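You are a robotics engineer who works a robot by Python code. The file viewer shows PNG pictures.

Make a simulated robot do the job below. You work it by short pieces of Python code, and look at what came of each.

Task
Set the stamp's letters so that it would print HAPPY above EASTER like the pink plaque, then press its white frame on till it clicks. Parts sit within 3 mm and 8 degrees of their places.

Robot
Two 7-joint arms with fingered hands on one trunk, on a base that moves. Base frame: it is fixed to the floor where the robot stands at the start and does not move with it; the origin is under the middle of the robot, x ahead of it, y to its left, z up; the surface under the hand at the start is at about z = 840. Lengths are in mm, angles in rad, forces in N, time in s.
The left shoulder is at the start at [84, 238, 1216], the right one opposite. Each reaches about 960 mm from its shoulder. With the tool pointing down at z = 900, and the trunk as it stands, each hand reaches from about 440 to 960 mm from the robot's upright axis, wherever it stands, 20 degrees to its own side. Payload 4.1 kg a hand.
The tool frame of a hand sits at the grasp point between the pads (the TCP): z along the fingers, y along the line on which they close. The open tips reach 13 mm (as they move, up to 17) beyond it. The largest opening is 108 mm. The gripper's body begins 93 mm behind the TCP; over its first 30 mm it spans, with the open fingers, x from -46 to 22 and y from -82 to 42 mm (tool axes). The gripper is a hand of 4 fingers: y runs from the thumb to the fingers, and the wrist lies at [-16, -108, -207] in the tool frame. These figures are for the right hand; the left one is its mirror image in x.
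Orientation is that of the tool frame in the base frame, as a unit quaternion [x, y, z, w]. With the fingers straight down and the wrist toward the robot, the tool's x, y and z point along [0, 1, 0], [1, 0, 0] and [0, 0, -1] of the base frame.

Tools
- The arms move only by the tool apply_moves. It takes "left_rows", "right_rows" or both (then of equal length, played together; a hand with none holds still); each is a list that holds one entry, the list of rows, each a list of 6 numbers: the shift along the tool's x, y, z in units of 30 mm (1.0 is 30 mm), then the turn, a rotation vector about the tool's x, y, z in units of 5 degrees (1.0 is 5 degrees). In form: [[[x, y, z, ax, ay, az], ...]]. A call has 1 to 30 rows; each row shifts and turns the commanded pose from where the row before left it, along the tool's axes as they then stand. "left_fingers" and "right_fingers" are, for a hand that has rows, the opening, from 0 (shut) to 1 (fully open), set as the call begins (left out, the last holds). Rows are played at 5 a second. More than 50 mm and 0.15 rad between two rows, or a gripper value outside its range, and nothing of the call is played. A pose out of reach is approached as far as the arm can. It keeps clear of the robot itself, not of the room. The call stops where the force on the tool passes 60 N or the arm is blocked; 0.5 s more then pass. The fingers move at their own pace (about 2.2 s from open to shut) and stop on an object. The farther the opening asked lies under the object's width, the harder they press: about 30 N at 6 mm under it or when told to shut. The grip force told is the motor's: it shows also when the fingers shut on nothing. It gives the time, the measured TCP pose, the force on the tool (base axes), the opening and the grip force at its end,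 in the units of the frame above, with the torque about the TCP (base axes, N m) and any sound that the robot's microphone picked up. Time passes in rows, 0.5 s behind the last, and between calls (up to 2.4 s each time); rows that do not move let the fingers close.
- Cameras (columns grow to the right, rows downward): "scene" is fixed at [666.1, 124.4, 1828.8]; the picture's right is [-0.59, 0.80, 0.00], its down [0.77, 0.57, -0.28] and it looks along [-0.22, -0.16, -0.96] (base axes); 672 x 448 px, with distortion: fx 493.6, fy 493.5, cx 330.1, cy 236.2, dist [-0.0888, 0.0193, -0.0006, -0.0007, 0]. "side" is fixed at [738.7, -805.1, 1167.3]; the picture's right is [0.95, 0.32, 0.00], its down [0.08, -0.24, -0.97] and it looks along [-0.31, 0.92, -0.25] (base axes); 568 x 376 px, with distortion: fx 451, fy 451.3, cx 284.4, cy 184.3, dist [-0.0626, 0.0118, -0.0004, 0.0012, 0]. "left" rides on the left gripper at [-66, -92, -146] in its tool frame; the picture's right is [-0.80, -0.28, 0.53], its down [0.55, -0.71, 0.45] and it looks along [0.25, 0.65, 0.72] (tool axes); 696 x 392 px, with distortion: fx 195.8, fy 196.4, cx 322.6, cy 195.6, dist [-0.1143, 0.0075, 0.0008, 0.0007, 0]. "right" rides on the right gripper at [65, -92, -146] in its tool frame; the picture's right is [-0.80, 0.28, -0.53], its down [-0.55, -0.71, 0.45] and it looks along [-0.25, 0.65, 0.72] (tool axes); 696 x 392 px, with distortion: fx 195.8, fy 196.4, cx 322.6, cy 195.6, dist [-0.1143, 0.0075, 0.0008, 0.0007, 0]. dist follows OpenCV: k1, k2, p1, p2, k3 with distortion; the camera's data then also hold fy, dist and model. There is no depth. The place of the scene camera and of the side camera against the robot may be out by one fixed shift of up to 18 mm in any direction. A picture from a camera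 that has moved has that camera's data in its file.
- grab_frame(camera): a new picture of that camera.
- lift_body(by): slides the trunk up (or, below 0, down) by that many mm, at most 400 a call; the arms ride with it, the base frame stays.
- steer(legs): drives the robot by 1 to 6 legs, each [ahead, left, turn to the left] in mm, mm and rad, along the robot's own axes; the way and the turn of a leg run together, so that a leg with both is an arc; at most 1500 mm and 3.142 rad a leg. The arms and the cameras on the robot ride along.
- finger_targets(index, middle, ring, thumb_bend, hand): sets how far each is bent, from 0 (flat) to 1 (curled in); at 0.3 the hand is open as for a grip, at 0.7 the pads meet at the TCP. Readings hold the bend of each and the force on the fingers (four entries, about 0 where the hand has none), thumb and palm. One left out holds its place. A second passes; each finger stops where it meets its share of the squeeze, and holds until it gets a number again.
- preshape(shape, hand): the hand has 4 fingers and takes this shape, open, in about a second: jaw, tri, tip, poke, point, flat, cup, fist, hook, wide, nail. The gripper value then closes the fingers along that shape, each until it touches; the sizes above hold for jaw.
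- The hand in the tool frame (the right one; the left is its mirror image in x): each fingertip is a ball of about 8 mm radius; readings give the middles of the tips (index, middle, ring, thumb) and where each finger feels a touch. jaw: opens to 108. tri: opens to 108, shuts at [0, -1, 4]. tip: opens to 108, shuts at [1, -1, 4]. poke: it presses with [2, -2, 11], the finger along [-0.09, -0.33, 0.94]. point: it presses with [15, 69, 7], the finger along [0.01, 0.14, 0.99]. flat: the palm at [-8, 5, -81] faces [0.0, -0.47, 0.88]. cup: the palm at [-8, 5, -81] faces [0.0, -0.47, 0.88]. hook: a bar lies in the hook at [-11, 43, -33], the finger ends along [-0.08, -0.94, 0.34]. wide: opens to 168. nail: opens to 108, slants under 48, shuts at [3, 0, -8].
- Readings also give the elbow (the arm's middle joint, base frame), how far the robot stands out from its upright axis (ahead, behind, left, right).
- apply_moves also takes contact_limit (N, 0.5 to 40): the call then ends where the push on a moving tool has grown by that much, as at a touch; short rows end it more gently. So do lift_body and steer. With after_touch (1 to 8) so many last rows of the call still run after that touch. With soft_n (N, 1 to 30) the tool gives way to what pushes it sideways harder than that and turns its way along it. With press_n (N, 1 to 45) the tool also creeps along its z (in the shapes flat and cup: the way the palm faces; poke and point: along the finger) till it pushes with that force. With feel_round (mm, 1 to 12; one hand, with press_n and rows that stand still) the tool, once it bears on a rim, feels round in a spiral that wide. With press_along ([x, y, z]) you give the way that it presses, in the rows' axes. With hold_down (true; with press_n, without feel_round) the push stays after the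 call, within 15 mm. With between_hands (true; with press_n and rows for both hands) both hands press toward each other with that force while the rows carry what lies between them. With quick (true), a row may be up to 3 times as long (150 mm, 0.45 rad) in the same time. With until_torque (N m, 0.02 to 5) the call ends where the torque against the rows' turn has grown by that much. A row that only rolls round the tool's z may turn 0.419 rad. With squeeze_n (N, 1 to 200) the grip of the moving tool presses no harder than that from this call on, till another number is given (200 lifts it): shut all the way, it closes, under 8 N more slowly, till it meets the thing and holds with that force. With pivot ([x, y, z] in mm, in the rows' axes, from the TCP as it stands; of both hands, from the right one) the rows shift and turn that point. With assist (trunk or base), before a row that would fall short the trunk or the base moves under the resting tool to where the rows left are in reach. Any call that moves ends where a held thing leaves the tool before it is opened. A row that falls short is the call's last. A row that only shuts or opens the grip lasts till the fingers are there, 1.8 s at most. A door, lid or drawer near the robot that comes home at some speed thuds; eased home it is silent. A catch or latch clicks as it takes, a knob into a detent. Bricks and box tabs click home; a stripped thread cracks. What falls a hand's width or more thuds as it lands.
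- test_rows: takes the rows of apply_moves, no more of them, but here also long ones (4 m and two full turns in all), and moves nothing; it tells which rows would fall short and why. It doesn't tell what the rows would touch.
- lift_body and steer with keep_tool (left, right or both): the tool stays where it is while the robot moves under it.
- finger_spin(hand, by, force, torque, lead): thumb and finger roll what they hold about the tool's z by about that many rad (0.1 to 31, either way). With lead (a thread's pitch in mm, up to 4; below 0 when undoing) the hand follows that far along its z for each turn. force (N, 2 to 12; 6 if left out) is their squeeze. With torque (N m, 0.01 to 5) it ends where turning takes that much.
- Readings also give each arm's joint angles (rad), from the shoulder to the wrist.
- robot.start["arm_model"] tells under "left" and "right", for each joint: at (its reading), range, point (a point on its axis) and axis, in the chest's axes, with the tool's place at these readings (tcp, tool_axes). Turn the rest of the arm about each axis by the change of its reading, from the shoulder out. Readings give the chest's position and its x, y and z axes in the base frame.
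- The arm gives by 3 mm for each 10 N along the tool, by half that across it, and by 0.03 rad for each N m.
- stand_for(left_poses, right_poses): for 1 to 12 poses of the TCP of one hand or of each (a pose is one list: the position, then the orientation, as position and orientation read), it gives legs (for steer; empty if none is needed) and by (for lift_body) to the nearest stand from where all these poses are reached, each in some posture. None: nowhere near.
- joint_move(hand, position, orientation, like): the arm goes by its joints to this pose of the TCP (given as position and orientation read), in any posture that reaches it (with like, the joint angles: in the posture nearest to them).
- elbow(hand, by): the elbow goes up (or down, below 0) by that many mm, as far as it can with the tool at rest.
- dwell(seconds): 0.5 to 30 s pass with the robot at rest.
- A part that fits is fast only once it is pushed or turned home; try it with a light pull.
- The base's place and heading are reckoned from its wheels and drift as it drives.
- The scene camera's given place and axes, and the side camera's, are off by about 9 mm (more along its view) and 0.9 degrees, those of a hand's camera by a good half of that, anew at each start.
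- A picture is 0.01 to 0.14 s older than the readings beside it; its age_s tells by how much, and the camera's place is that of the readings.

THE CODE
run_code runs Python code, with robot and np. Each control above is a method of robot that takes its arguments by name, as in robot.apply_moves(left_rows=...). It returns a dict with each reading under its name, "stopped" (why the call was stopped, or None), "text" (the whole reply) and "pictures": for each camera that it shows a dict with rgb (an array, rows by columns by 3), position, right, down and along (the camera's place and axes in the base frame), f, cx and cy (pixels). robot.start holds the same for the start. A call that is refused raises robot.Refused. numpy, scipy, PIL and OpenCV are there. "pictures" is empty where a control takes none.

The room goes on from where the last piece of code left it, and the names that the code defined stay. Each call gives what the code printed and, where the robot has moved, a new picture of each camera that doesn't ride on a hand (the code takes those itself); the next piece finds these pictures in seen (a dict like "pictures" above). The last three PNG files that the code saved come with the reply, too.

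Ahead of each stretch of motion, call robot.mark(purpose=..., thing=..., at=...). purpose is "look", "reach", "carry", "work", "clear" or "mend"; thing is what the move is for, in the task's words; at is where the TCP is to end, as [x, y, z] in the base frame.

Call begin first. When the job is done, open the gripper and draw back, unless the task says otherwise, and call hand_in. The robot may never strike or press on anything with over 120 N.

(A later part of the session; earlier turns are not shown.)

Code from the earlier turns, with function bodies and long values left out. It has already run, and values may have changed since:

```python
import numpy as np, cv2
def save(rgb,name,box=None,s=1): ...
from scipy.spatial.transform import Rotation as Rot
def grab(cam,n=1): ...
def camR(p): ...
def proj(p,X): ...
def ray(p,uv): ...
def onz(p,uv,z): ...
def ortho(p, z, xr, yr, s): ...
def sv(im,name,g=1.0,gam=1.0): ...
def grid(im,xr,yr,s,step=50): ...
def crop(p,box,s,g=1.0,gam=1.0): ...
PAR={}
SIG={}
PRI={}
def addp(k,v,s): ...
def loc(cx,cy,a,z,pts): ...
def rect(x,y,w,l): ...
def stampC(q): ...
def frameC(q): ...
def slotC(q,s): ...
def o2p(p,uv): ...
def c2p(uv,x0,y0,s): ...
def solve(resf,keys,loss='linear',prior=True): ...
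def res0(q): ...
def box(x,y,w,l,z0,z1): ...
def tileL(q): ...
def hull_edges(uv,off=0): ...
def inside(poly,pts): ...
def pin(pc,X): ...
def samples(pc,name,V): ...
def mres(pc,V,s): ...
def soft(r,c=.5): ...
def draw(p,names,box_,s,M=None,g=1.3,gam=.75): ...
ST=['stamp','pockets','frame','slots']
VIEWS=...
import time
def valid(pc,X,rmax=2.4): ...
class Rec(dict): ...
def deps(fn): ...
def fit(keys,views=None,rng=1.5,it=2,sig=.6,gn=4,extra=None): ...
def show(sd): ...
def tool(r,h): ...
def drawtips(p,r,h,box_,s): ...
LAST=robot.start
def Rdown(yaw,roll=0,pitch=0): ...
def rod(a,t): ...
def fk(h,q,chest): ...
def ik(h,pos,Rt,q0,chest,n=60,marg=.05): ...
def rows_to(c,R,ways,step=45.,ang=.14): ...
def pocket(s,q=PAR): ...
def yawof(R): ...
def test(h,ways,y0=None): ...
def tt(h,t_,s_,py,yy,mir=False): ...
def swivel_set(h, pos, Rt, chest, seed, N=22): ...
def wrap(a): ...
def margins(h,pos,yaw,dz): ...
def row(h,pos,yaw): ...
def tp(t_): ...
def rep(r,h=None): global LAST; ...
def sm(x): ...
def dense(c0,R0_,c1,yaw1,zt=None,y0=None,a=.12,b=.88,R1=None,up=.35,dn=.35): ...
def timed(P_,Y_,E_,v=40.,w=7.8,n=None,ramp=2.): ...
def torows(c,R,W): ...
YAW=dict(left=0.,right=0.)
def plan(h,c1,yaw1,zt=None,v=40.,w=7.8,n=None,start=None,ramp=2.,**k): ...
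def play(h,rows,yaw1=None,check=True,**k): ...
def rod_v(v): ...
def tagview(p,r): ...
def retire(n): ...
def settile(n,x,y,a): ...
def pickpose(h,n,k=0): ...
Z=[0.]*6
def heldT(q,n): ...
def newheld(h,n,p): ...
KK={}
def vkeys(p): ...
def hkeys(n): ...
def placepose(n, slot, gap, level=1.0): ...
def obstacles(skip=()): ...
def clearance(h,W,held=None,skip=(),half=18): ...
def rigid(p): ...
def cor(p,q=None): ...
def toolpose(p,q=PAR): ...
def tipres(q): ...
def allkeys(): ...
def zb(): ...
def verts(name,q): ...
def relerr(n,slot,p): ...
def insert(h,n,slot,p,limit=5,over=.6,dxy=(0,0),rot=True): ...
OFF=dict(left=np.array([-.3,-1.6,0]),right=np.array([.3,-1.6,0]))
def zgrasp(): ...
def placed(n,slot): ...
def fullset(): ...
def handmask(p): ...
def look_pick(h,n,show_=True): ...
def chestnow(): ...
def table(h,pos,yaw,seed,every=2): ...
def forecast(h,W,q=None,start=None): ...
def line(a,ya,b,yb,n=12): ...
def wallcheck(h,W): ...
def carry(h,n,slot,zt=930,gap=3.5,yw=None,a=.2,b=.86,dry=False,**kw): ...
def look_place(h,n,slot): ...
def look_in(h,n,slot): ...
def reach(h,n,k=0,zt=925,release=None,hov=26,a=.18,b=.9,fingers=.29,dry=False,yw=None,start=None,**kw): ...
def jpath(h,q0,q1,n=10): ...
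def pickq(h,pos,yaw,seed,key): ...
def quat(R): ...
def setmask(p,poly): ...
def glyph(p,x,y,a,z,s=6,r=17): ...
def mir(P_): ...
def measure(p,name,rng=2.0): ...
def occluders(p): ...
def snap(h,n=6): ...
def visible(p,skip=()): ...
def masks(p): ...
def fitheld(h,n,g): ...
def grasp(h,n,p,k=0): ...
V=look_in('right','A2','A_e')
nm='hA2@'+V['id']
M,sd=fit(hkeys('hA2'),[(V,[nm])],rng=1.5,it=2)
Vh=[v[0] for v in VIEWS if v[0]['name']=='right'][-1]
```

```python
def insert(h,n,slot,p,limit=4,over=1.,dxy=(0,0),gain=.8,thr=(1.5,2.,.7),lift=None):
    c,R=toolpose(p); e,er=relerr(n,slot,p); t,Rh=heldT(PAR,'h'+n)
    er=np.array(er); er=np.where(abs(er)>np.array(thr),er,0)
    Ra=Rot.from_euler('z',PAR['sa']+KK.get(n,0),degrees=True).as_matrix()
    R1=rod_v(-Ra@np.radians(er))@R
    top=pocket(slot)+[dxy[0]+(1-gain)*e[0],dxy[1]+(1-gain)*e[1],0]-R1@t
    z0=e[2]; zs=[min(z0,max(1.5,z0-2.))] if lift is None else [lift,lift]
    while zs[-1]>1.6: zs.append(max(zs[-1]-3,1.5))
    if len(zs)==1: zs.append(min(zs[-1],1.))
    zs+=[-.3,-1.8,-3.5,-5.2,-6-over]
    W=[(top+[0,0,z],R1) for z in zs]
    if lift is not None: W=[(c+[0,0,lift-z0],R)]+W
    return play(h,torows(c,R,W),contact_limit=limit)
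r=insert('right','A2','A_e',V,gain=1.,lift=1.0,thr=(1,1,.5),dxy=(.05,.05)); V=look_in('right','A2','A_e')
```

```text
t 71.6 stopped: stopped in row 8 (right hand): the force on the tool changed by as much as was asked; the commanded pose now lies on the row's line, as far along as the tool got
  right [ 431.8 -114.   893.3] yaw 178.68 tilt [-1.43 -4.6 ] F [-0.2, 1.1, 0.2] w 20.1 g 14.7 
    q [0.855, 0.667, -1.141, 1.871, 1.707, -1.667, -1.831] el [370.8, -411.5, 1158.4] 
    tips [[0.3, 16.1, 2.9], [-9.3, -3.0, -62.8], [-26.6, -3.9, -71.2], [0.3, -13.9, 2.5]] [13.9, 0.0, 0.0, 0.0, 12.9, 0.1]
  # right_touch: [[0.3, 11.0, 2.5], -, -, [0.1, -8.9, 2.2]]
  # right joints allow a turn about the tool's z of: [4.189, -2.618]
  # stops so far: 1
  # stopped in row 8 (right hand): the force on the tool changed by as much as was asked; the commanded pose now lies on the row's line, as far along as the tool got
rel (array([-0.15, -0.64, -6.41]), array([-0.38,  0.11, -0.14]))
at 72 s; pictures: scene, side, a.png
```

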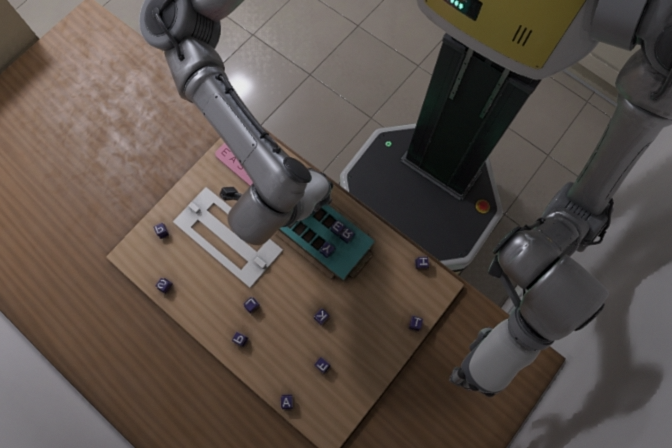

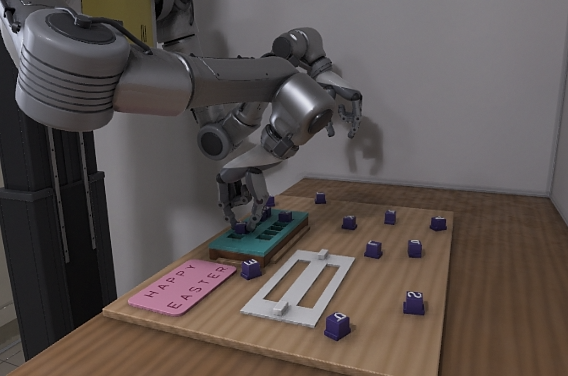

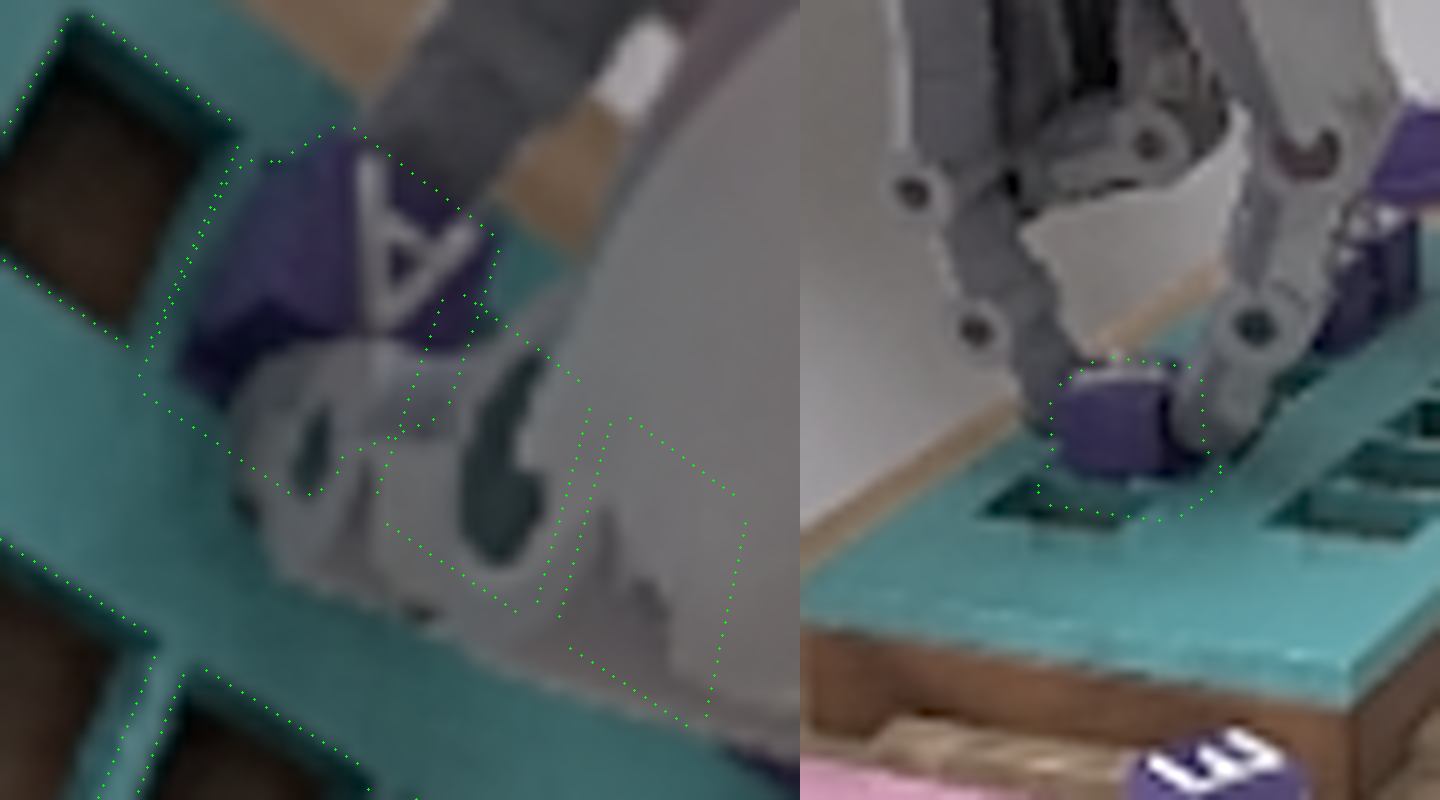

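```python
placed('A2','A_e')
reach('right','H',180,yw=129,dry=True,start=toolpose(V),zt=932,a=.12,b=.85,up=.3,dn=.3)
for n,yw in(('H',129),('T',20),('A1',39)):
    c1,y_=pickpose('right',n,180); c1=np.array(c1)
    print(n,c1.round(0),test('right',[(pocket('A_e')+[0,0,50],177),(c1+[0,0,60],yw),(c1,yw),(c1+[0,0,60],yw),(pocket(dict(H='H',T='T',A1='A_h')[n])+[0,0,50],177),(pocket(dict(H='H',T='T',A1='A_h')[n])+[0,0,8],177)],y0=178))
```

```text
rows 10 yaw 128.9513422931476 clear {'stamp': (np.float64(2.7), 0), 'A2': (np.float64(4.4), 0)}
  forecast elbow end [ 381. -274. 1093.] max y -274 min y -413 min z 1093 wall gap 683 margin 0.33
every row is in reach
right fingertips at the last pose, as now bent (base frame): [[375.0, 145.0, 895.0], [394.0, 136.0, 961.0], [409.0, 147.0, 969.0], [394.0, 122.0, 896.0]]
H [387. 132. 873.] (6, 'every row is in reach / right ')
T [496. 187. 873.] (10, 'every row is in reach / right ')
A1 [760.  78. 873.] (10, 'every row is in reach / right ')
at 72 s; pictures: scene, side
```

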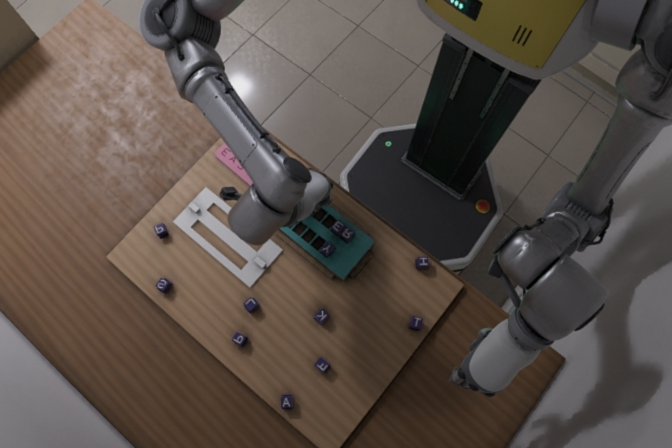

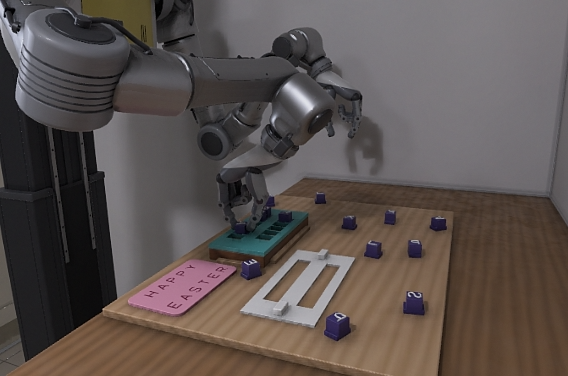

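```python
V=reach('right','H',180,yw=129,release=True,start=toolpose(V),zt=932,a=.14,b=.85,up=.3,dn=.3)
```

```text
rows 10 yaw 128.9513422931476 clear {'stamp': (np.float64(2.7), 0), 'A2': (np.float64(4.4), 0)}
  forecast elbow end [ 381. -274. 1093.] max y -274 min y -413 min z 1093 wall gap 683 margin 0.33
t 75.2 stopped: None
  right [385.9 134.4 899. ] yaw 128.90 tilt [ 0.15 -0.07] F [0.3, 0.2, 0.2] w 30.0 g 0.1 
    q [0.82, 0.271, -1.196, 1.852, 1.285, -1.257, -0.726] el [372.4, -274.0, 1096.6] 
    tips [[-0.2, 22.9, 4.7], [-8.3, -3.8, -52.4], [-27.0, -7.6, -60.3], [-1.2, -24.1, 3.0]] [0.1, 0.0, 0.0, 0.0, 0.1, 0.0]
  # right joints allow a turn about the tool's z of: [2.094, -1.047]
  # stops so far: 1
view [-0.02, -1.56, -0.79, -0.07, 0.05, -0.15] tile [387.8  130.73 -51.05] -> [387.8, 130.73, -50.91]
at 75 s; pictures: scene, side, a.png
```

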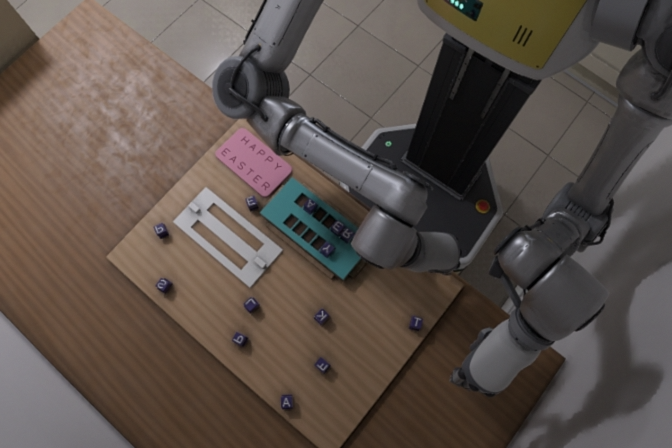

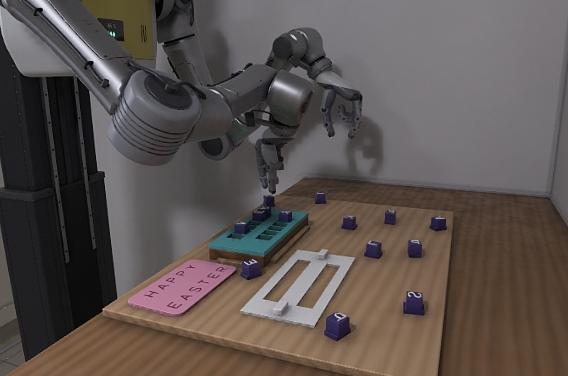

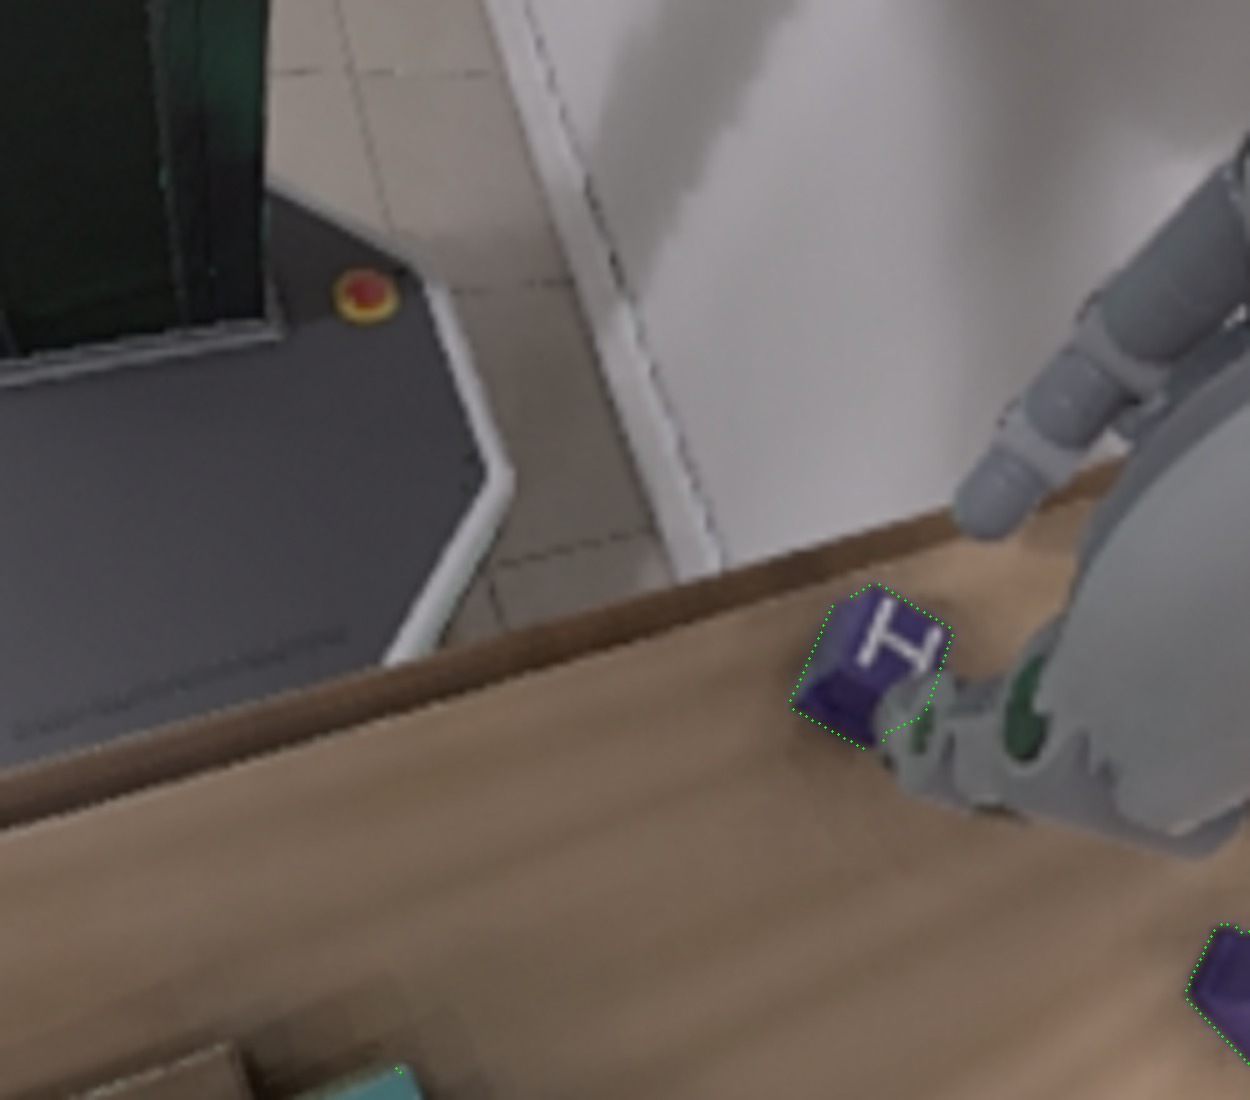

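```python
def refit(it=1):
    t=time.time(); M,sd=fit(allkeys(),rng=1.5,it=it,gn=3)
    show({k:sd[k] for k in sd if k in('sx','sy','sz','sa','pp','pr','pa','pb','zb','tw','tf','th') or k[:4] in('left','righ')}); print('%.0f s'%(time.time()-t))
    for p,_ in VIEWS:
        if p['name']=='right': print([round(PAR[k],2) for k in vkeys(p)])
refit(2)
OFF['right']=np.array([.6,.6,0])
def grasp(h,n,p,k=0):
    c1,yw=pickpose(h,n,k); yw+=360*round((YAW[h]-yw)/360)
    rows,W=plan(h,c1,yw,v=11,ramp=1,start=toolpose(p),zt=toolpose(p)[0][2],a=0,b=.5,dn=1.)
    r=play(h,rows,yw)
    if abs(np.array(r[h+'_ft_force'])).max()>4: raise RuntimeError('force')
    r=play(h,[Z],check=False,fingers=0.,squeeze_n=20)
    if not 14<r[h+'_gripper_width']<23: raise RuntimeError('grip')
    g=snap(h); g['full']=fullset(); masks(g)
    fit(vkeys(g),[(g,ST+visible(g,[n]))],rng=2,it=2)
    sv(fitheld(h,n,g),'b.png')
    return g
g=grasp('right','H',V,180)
V=carry('right','H','H',yw=177,zt=932,a=.15,b=.8,up=.3,dn=.3)
```

```text
left_t0 -3.49 ± 1.08 | left_r0 0.65 ± 0.05 | left_t1 -0.1 ± 0.94 | left_r1 -0.33 ± 0.05 | left_t2 1.56 ± 1.43 | left_r2 -0.09 ± 0.05 | right_t0 3.01 ± 1.11 | right_r0 0.83 ± 0.08 | right_t1 1.99 ± 0.97 | right_r1 0.28 ± 0.08 | right_t2 2.71 ± 1.44 | right_r2 0.14 ± 0.07 | sx 456.44 ± 0.29 | sy -80.11 ± 0.29 | sa -2.83 ± 0.05 | sz 884.68 ± 1.97 | pp 23.76 ± 0.02 | pa 26.71 ± 0.03 | pb 20.7 ± 0.03 | pr 24.01 ± 0.02 | tw 19.63 ± 0.05 | tf 25.63 ± 0.06 | th 21.3 ± 0.09 | zb 858.52 ± 1.97 | 
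14 s
[-0.13, -0.01, 0.64, -0.03, 0.12, 0.04]
[0.3, 0.17, 0.41, -0.04, -0.07, -0.0]
[0.66, 0.62, -0.49, 0.06, -0.08, -0.02]
[-0.54, -0.71, -0.42, -0.16, 0.09, 0.03]
[0.09, -0.95, -0.33, -0.03, 0.0, -0.09]
t 76.3 stopped: None
  right [386.6 131.2 870.9] yaw 129.41 tilt [0.03 0.25] F [-0.7, 0.3, -0.4] w 30.0 g 0.1 
    q [0.799, 0.262, -1.218, 1.792, 1.279, -1.23, -0.787] el [366.3, -269.4, 1085.7] 
    tips [[-0.2, 22.9, 4.7], [-8.3, -3.8, -52.4], [-27.0, -7.6, -60.3], [-1.2, -24.1, 3.0]] [0.0, 0.0, 0.0, 0.0, 0.0, 0.0]
  # right joints allow a turn about the tool's z of: [2.094, -1.396]
  # stops so far: 1
t 77.4 stopped: None
  right [386.7 131.3 871.3] yaw 129.41 tilt [0.07 0.15] F [-0.6, 0.4, -0.8] w 14.7 g 20.3 
    q [0.799, 0.262, -1.218, 1.794, 1.279, -1.23, -0.787] el [366.3, -269.4, 1085.7] 
    tips [[0.5, 13.2, 4.4], [-9.4, -3.9, -53.6], [-26.6, -7.4, -63.2], [0.1, -16.3, 2.9]] [15.4, 0.1, 0.0, 0.0, 15.5, 0.1]
  # right_touch: [[1.5, 9.0, 3.9], -, -, [0.2, -10.9, 3.2]]
  # right joints allow a turn about the tool's z of: [2.094, -1.396]
  # stops so far: 1
prior [0.39, 0.77, 14.56, -0.12, 0.02, 0.29] y from tips -0.75
hH_t0 0.49 ± 0.21 | hH_t1 0.01 ± 0.42 | hH_t2 14.58 ± 0.38 | hH_r0 -1.27 ± 1.61 | hH_r1 0.0 ± 0.9 | hH_r2 -0.85 ± 1.0 | 
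n 45 rms 0.25
rows 11 clear {'stamp': (np.float64(6.6), 10), 'A2': (np.float64(13.8), 10)}
  forecast elbow end [ 396. -398. 1171.] max y -273 min y -400 min z 1085 wall gap 682 margin 0.27
t 80.1 stopped: None
  right [ 475.9 -127.5  899.9] yaw 176.27 tilt [-0.02 -0.49] F [0.0, 0.4, 0.0] w 13.5 g 19.4 
    q [0.915, 0.644, -1.136, 1.751, 1.712, -1.719, -1.838] el [388.5, -397.0, 1172.1] 
    tips [[1.7, 13.2, 5.3], [-7.9, -3.5, -62.7], [-26.7, -4.7, -71.3], [0.3, -16.2, 3.3]] [18.8, 0.1, 0.0, 0.0, 18.7, 0.0]
  # right_touch: [[2.1, 9.0, 3.9], -, -, [0.5, -10.9, 2.7]]
  # right joints allow a turn about the tool's z of: [4.189, -2.443]
  # stops so far: 1
view [0.01, 0.26, 0.79, -0.17, 0.16, 0.01] [np.float64(0.08), np.float64(0.07), np.float64(0.1), np.float64(0.05), np.float64(0.08), np.float64(0.03)]
hH_t0 1.39 ± 0.2 | hH_t1 0.11 ± 0.31 | hH_t2 14.62 ± 0.32 | hH_r0 -0.33 ± 1.14 | hH_r1 -0.15 ± 1.07 | hH_r2 -2.32 ± 0.91 | 
rel (array([-0.77,  0.07,  2.18]), array([-0.47, -0.54,  1.47]))
at 80 s; pictures: scene, side, b.png, a.png
```

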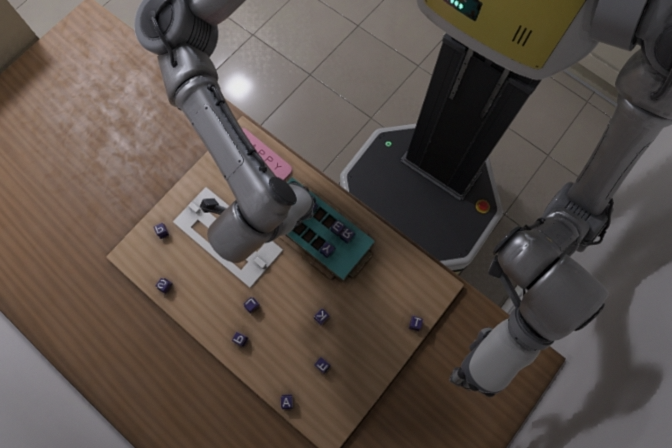

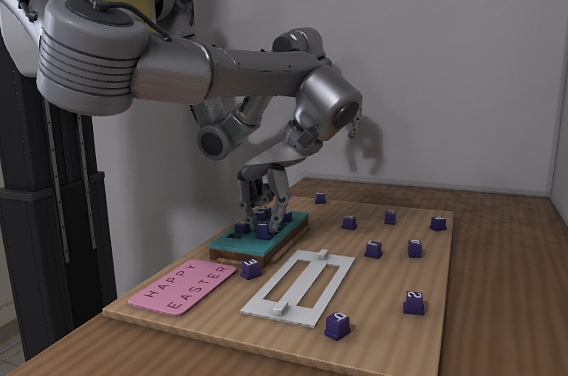

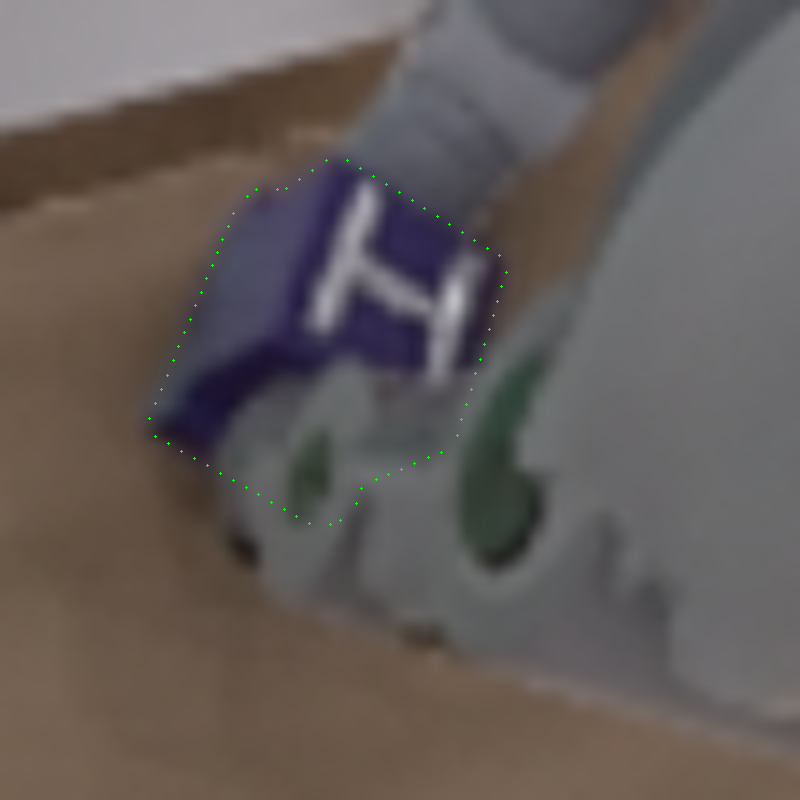

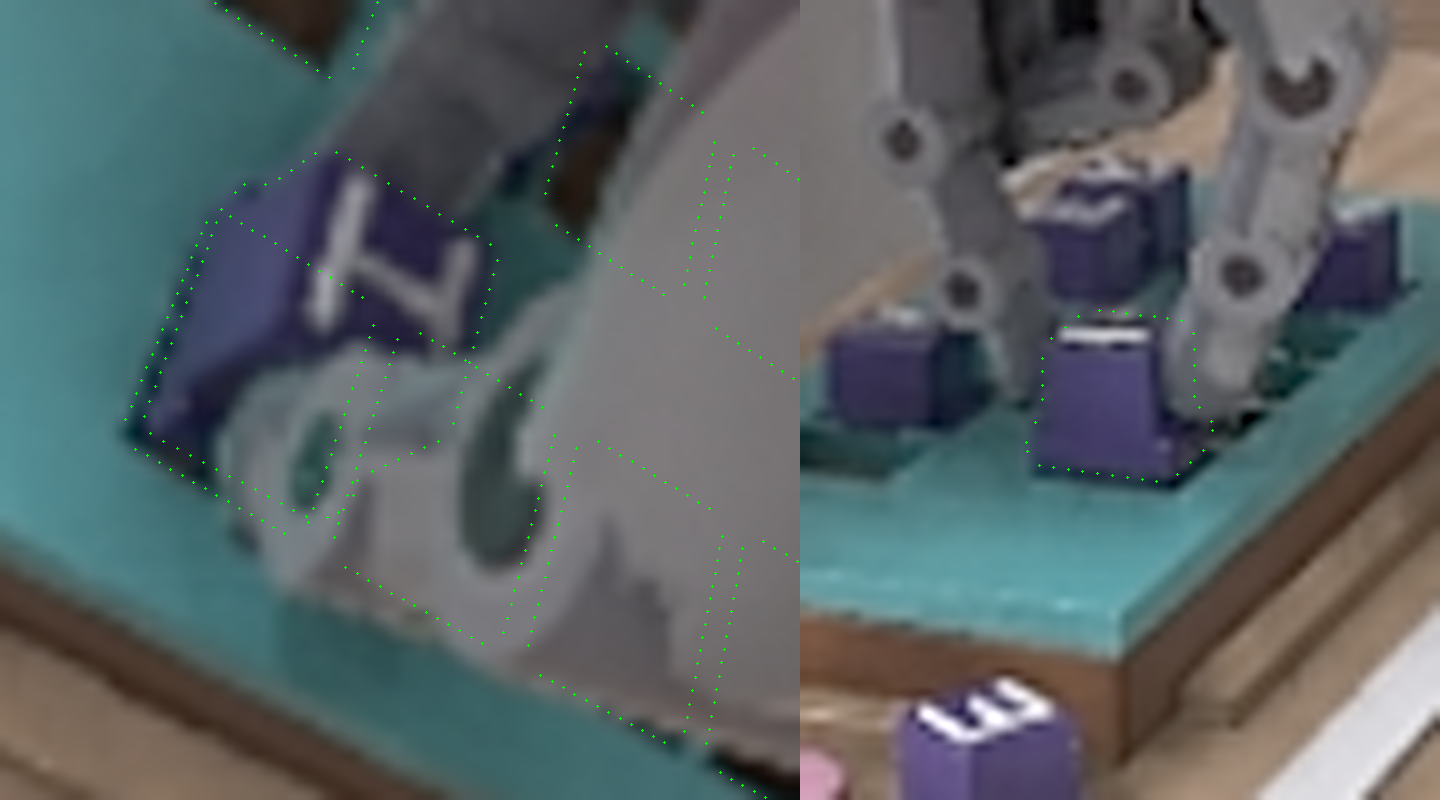

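```python
def loose(n,p,slot,st=(1.5,1,.6),sr=(2,3,4)):
    nm=f"h{n}@{p['id']}"
    for i in range(3):
        for s,sg in(('t',st),('r',sr)): k=f'h{n}_{s}{i}'; PRI[k]=PAR[k]; SIG[k]=sg[i]
    fit(hkeys('h'+n),[(p,[nm])],rng=2.,it=2); M,sd=fit(hkeys('h'+n),[(p,[nm])],rng=1.5,it=2); show(sd); print(relerr(n,slot,p))
loose('H',V,'H')
r=insert('right','H','H',V,dxy=(0,.15)); V=look_in('right','H','H')
```

```text
hH_t0 1.57 ± 0.24 | hH_t1 0.04 ± 0.42 | hH_t2 14.58 ± 0.52 | hH_r0 0.11 ± 1.45 | hH_r1 0.86 ± 1.23 | hH_r2 -3.34 ± 1.14 | 
(array([-0.71, -0.11,  2.21]), array([ 0.54, -0.11,  2.49]))
t 82.0 stopped: stopped in row 7 (right hand): the force on the tool changed by as much as was asked; the commanded pose now lies on the row's line, as far along as the tool got
  right [ 477.7 -128.7  897. ] yaw 174.00 tilt [-0.19 -0.48] F [-0.8, 0.1, -0.6] w 13.5 g 19.5 
    q [0.906, 0.648, -1.129, 1.744, 1.712, -1.703, -1.817] el [384.3, -403.0, 1170.6] 
    tips [[1.7, 13.2, 5.3], [-7.9, -3.5, -62.7], [-26.7, -4.7, -71.3], [0.3, -16.2, 3.3]] [19.0, 0.1, 0.1, 0.0, 18.8, 0.0]
  # right_touch: [[2.6, 8.2, 3.6], -, -, [0.0, -11.2, 2.3]]
  # right joints allow a turn about the tool's z of: [4.189, -2.618]
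  # stops so far: 1
  # stopped in row 7 (right hand): the force on the tool changed by as much as was asked; the commanded pose now lies on the row's line, as far along as the tool got
rel (array([ 0.16, -0.47, -0.63]), array([ 0.53, -0.19,  0.2 ]))
at 82 s; pictures: scene, side, a.png
```

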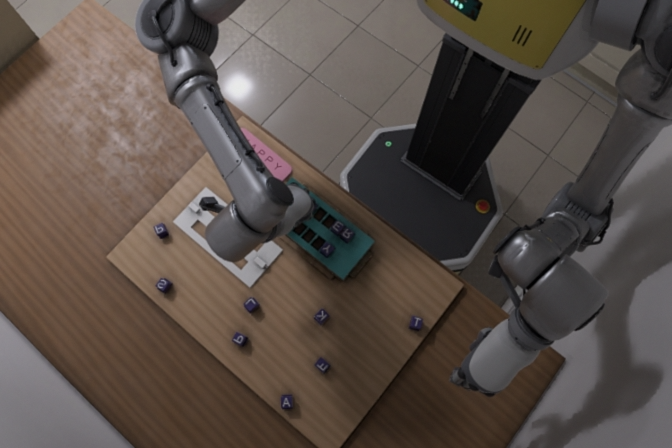

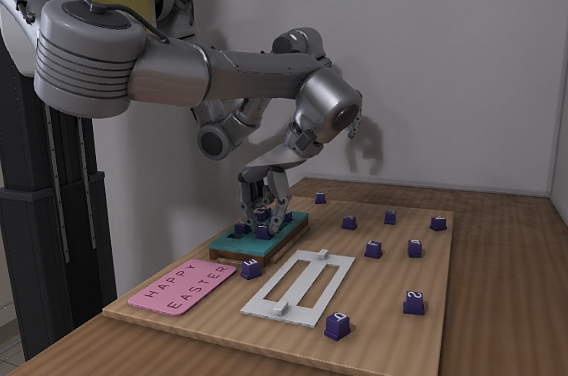

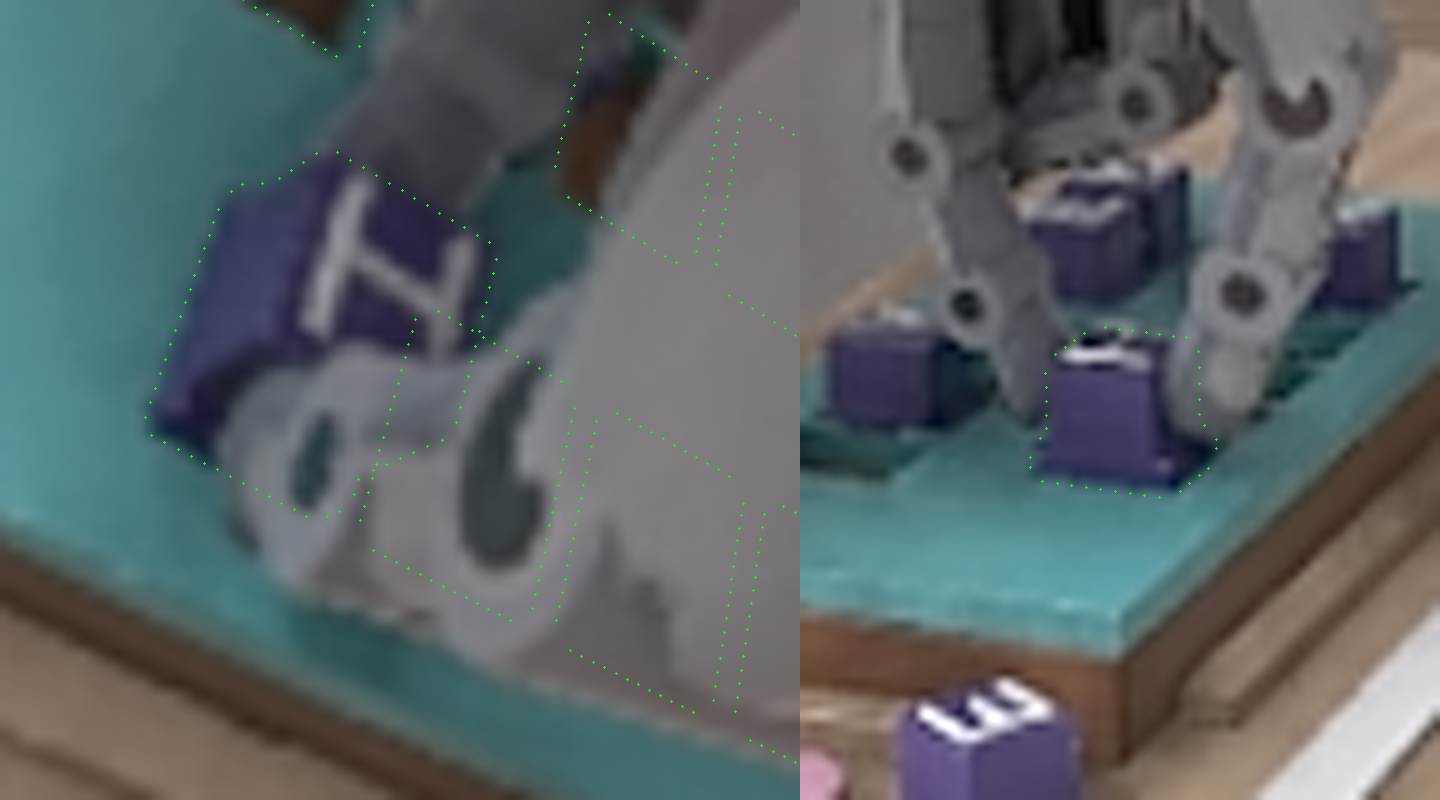

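```python
loose('H',V,'H',sr=(3,8,4))
Vh=[v[0] for v in VIEWS if v[0]['name']=='right'][-1]
nm='hH@'+V['id']
sv(np.hstack([crop(Vh,(290,208,345,258),14,1.7,.7),crop(V,(290,208,345,258),14,1.7,.7)]),'a.png')
V['full_']=V['full']; V['full']=fullset()
sv(np.hstack([draw(V,[nm],(290,208,345,258),14,g=1.7,gam=.7),draw(V,['pockets'],(290,208,345,258),14,g=1.7,gam=.7)]),'b.png'); V['full']=V['full_']
d=grab('side',8); sv(crop(d,(245,212,290,250),22,1.5,.7),'c.png')
```

```text
hH_t0 1.04 ± 0.25 | hH_t1 0.24 ± 0.51 | hH_t2 14.64 ± 0.55 | hH_r0 0.22 ± 1.76 | hH_r1 -0.76 ± 1.47 | hH_r2 -2.57 ± 1.16 | 
(array([ 0.02,  0.07, -0.68]), array([-1.08, -0.03, -0.58]))
at 82 s; pictures: a.png, b.png, c.png
```

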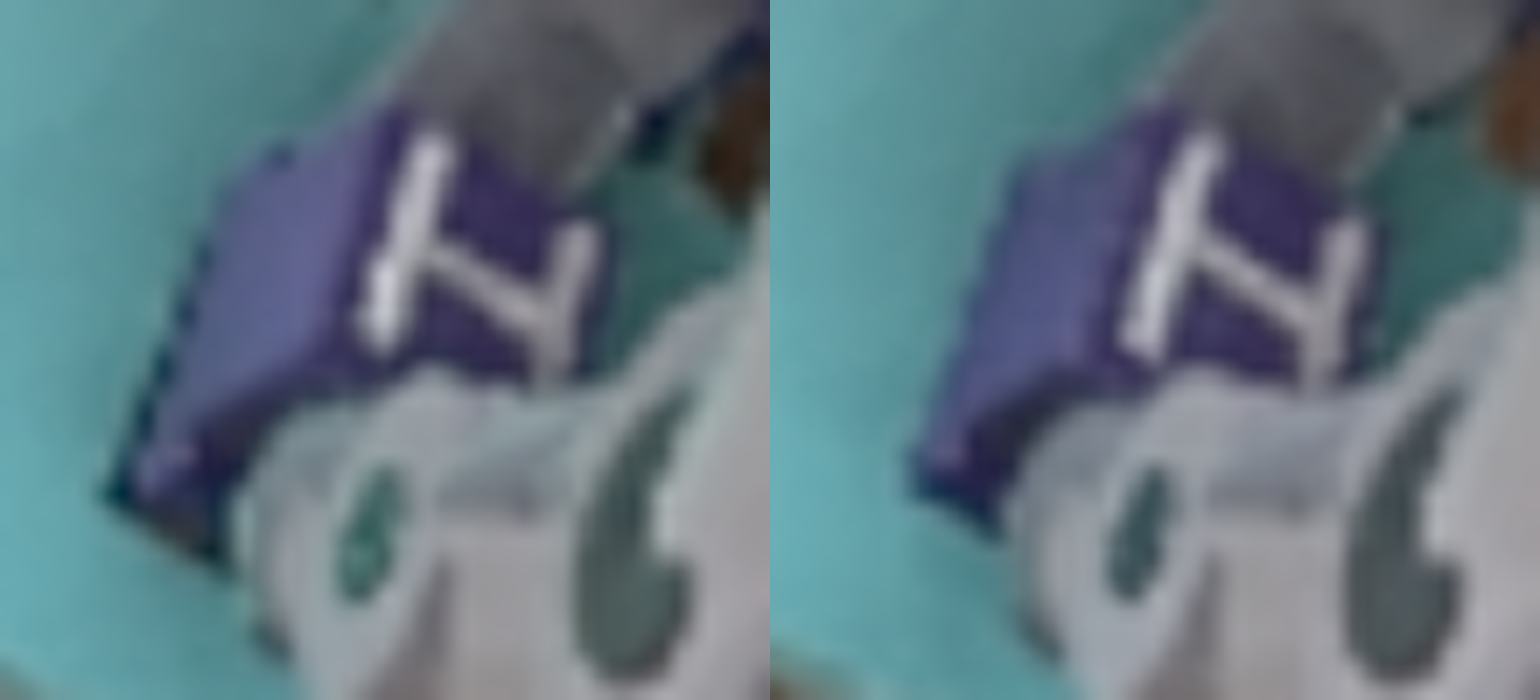

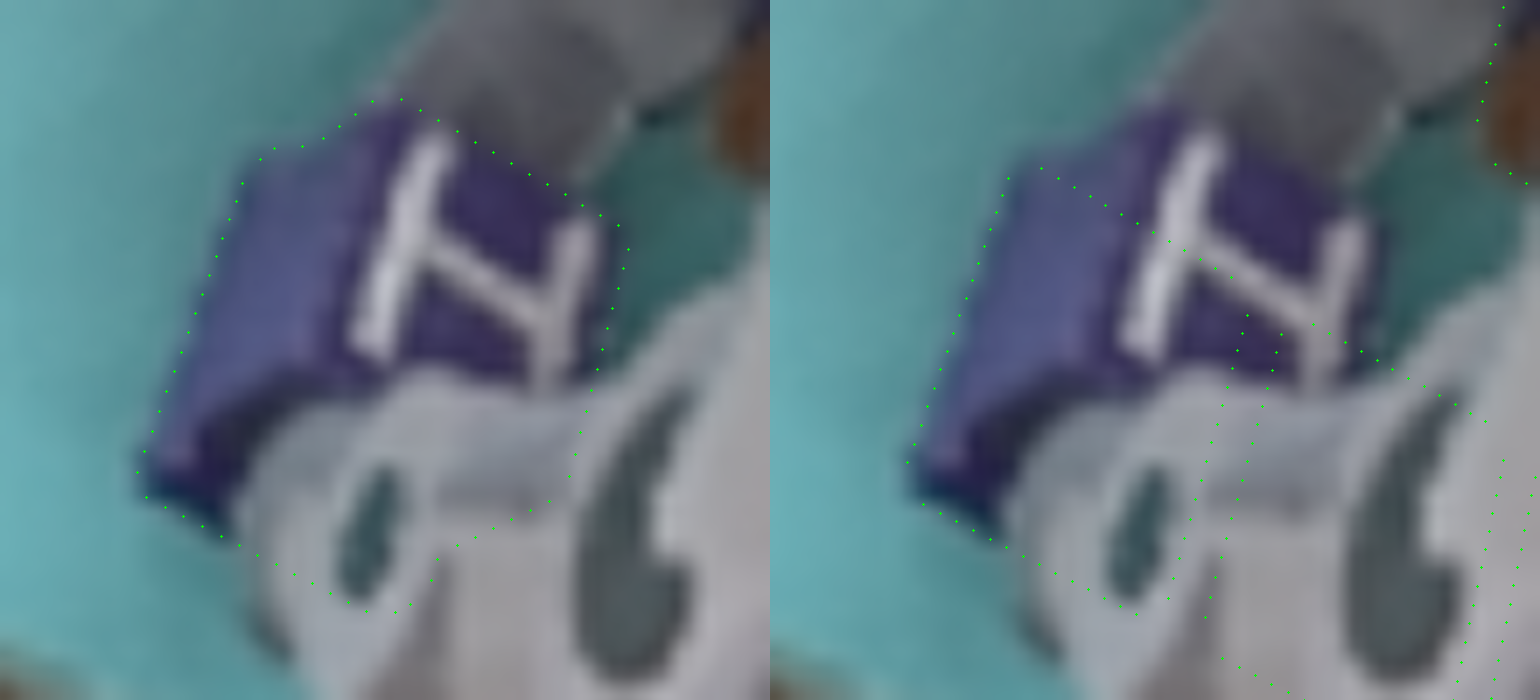

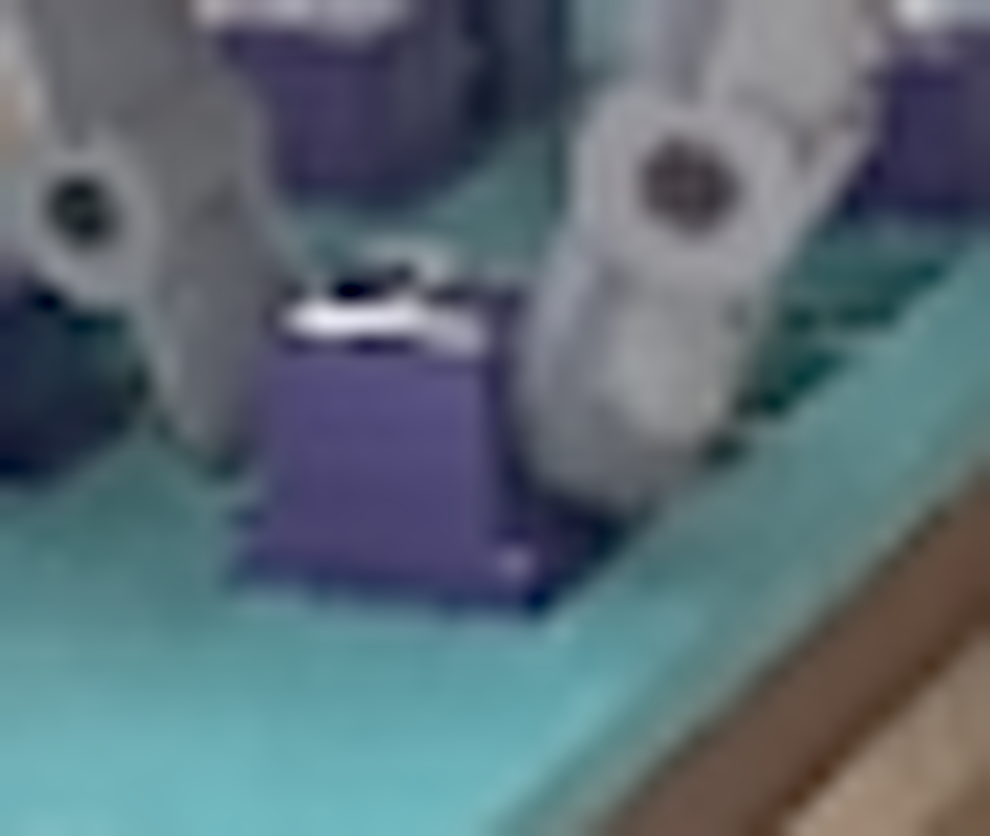

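```python
def wiggle(h,n,slot,p,a0=-45,rad=.8,limit=6,z0=-.5,z1=-1.9,N=7,sg=1):
    c,R=toolpose(p); e,er=relerr(n,slot,p); t,Rh=heldT(PAR,'h'+n); top=pocket(slot)-R@t
    W=[]
    for k in range(N):
        a=np.radians(a0+sg*k*360/(N-1)*.9); W.append((top+[rad*np.cos(a),rad*np.sin(a),z0+(z1-z0)*k/(N-1)],R))
    W+=[(top+[0,0,z],R) for z in(-2.6,-4,-5.5,-7)]
    return play(h,torows(c,R,W),contact_limit=limit)
r=wiggle('right','H','H',V); V=look_in('right','H','H')
```

```text
t 84.7 stopped: None
  right [ 477.1 -127.8  893. ] yaw 174.00 tilt [-0.26 -0.39] F [-0.8, 1.1, 5.9] w 13.5 g 19.7 
    q [0.901, 0.641, -1.133, 1.73, 1.705, -1.702, -1.826] el [385.3, -399.4, 1165.4] 
    tips [[1.7, 13.2, 5.3], [-7.9, -3.5, -62.7], [-26.7, -4.7, -71.3], [0.3, -16.2, 3.3]] [24.3, 0.0, 0.0, 0.0, 19.4, 0.1]
  # right_touch: [[2.8, 10.5, 5.9], -, -, [0.3, -11.0, 3.3]]
  # right joints allow a turn about the tool's z of: [4.189, -2.618]
  # stops so far: 1
rel (array([-0.13,  0.26, -5.23]), array([-1.03, -0.19, -0.52]))
at 85 s; pictures: scene, side, a.png
```

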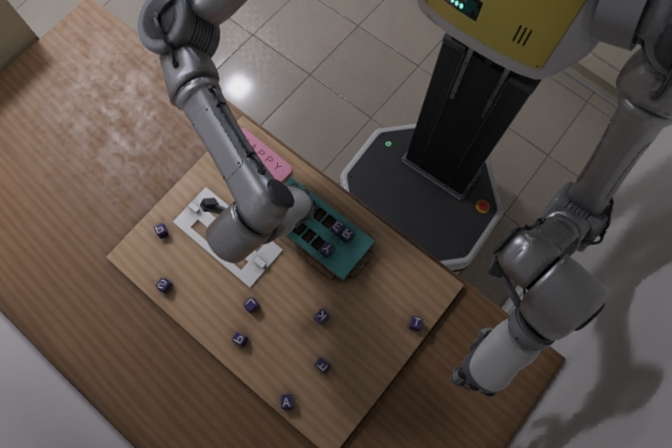

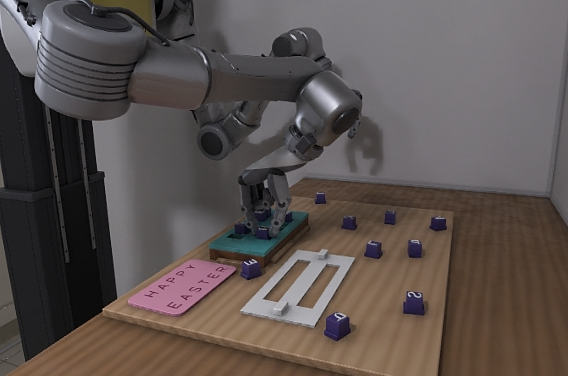

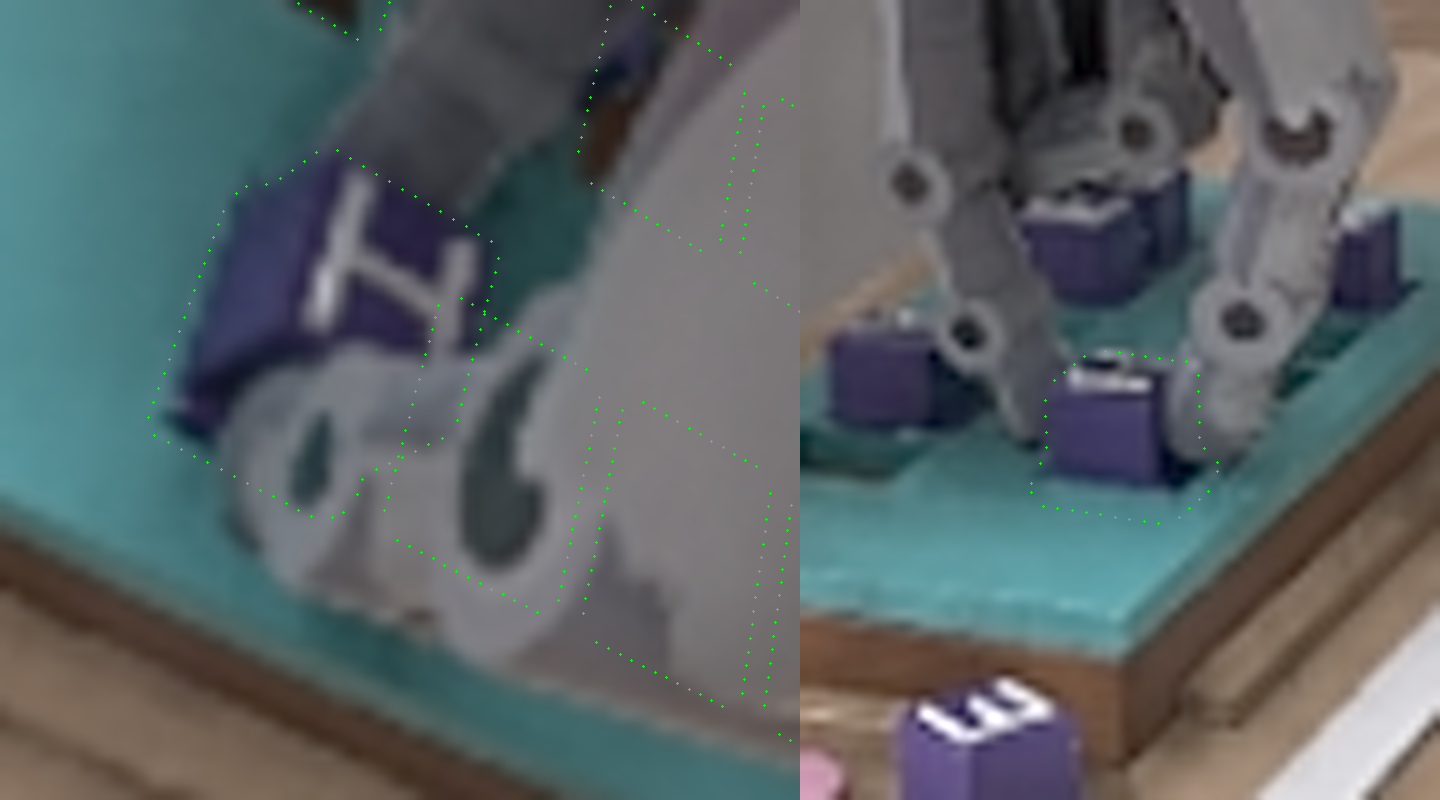

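```python
def zgrasp(): return zb()+15.8
def caps(h,q):
    c,R,pts,ax=fk(h,q,chestnow()); s=1 if h=='right' else -1
    T=lambda x,y,z:c+R@np.array([s*x,y,z])
    return dict(upper=(pts[1],pts[3],60),fore=(pts[3],pts[5],55),wrist=(pts[5]-ax[5]*30,pts[5]+ax[5]*30,55),neck=(pts[5],T(-16,-55,-138),48),
                palm=(T(-14,-45,-128),T(-12,22,-90),38),fing=(T(-12,30,-80),T(-10,28,-40),36),index=(T(0,30,-40),T(0,22,0),12),thumb=(T(-3,-40,-80),T(0,-24,0),16),cam=(T(68,-98,-152),T(10,-80,-170),24))
def segd(a,b,c,d):
    u=np.linspace(0,1,12)[:,None]; A=a+u*(b-a); B=c+u*(d-c); return np.linalg.norm(A[:,None]-B[None],axis=2).min()
def armgap(qLs,qRs):
    best=(1e9,)
    for k,(ql,qr) in enumerate(zip(qLs,qRs)):
        A=caps('left',ql); B=caps('right',qr)
        for a,(p0,p1,r0) in A.items():
            for b,(p2,p3,r1) in B.items():
                d=segd(p0,p1,p2,p3)-r0-r1
                if d<best[0]: best=(round(d),k,a,b)
    return best
c1,yw=pickpose('right','T',180); yw-=360*round((yw-20)/360)
rowsR,WR=plan('right',c1+[0,0,26],yw,zt=932,a=.14,b=.85,up=.3,dn=.3,start=toolpose(V)); eR,qR=forecast('right',WR); print(len(rowsR),clearance('right',WR,half=17)); wallcheck('right',WR)
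print('left stays',armgap([LAST['left_joint angles']]*len(qR),qR))
for cL,yL in[((600,290,1060),0),((620,290,1080),10),((640,280,1070),15),((600,310,1080),15),((660,270,1060),10)]:
    rl,WL=plan('left',cL,yL,n=10); eL,qL=forecast('left',WL); print(cL,yL,armgap([qL[-1]]*len(qR),qR)); wallcheck('left',WL)
```

```text
23 {'stamp': (np.float64(2.8), 0), 'A2': (np.float64(5.5), 0)}
  forecast elbow end [ 277. -166. 1011.] max y -164 min y -403 min z 1011 wall gap 578 margin 0.29
left stays (12, 21, 'cam', 'wrist')
(600, 290, 1060) 0 (33, 21, 'fore', 'cam')
  forecast elbow end [ 270.  324. 1010.] max y 324 min y 312 min z 972 wall gap 91 margin 0.12
(620, 290, 1080) 10 (17, 21, 'fore', 'cam')
  forecast elbow end [ 298.  310. 1024.] max y 312 min y 310 min z 972 wall gap 103 margin 0.08
(640, 280, 1070) 15 (0, 21, 'fore', 'cam')
  forecast elbow end [ 306.  296. 1027.] max y 311 min y 296 min z 972 wall gap 107 margin 0.12
(600, 310, 1080) 15 (25, 21, 'fore', 'cam')
  forecast elbow end [ 287.  315. 1018.] max y 315 min y 312 min z 972 wall gap 99 margin 0.04
(660, 270, 1060) 10 (-1, 21, 'fore', 'cam')
  forecast elbow end [ 311.  296. 1030.] max y 311 min y 296 min z 972 wall gap 107 margin 0.15
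at 85 s; pictures: none, as the robot has not moved
```

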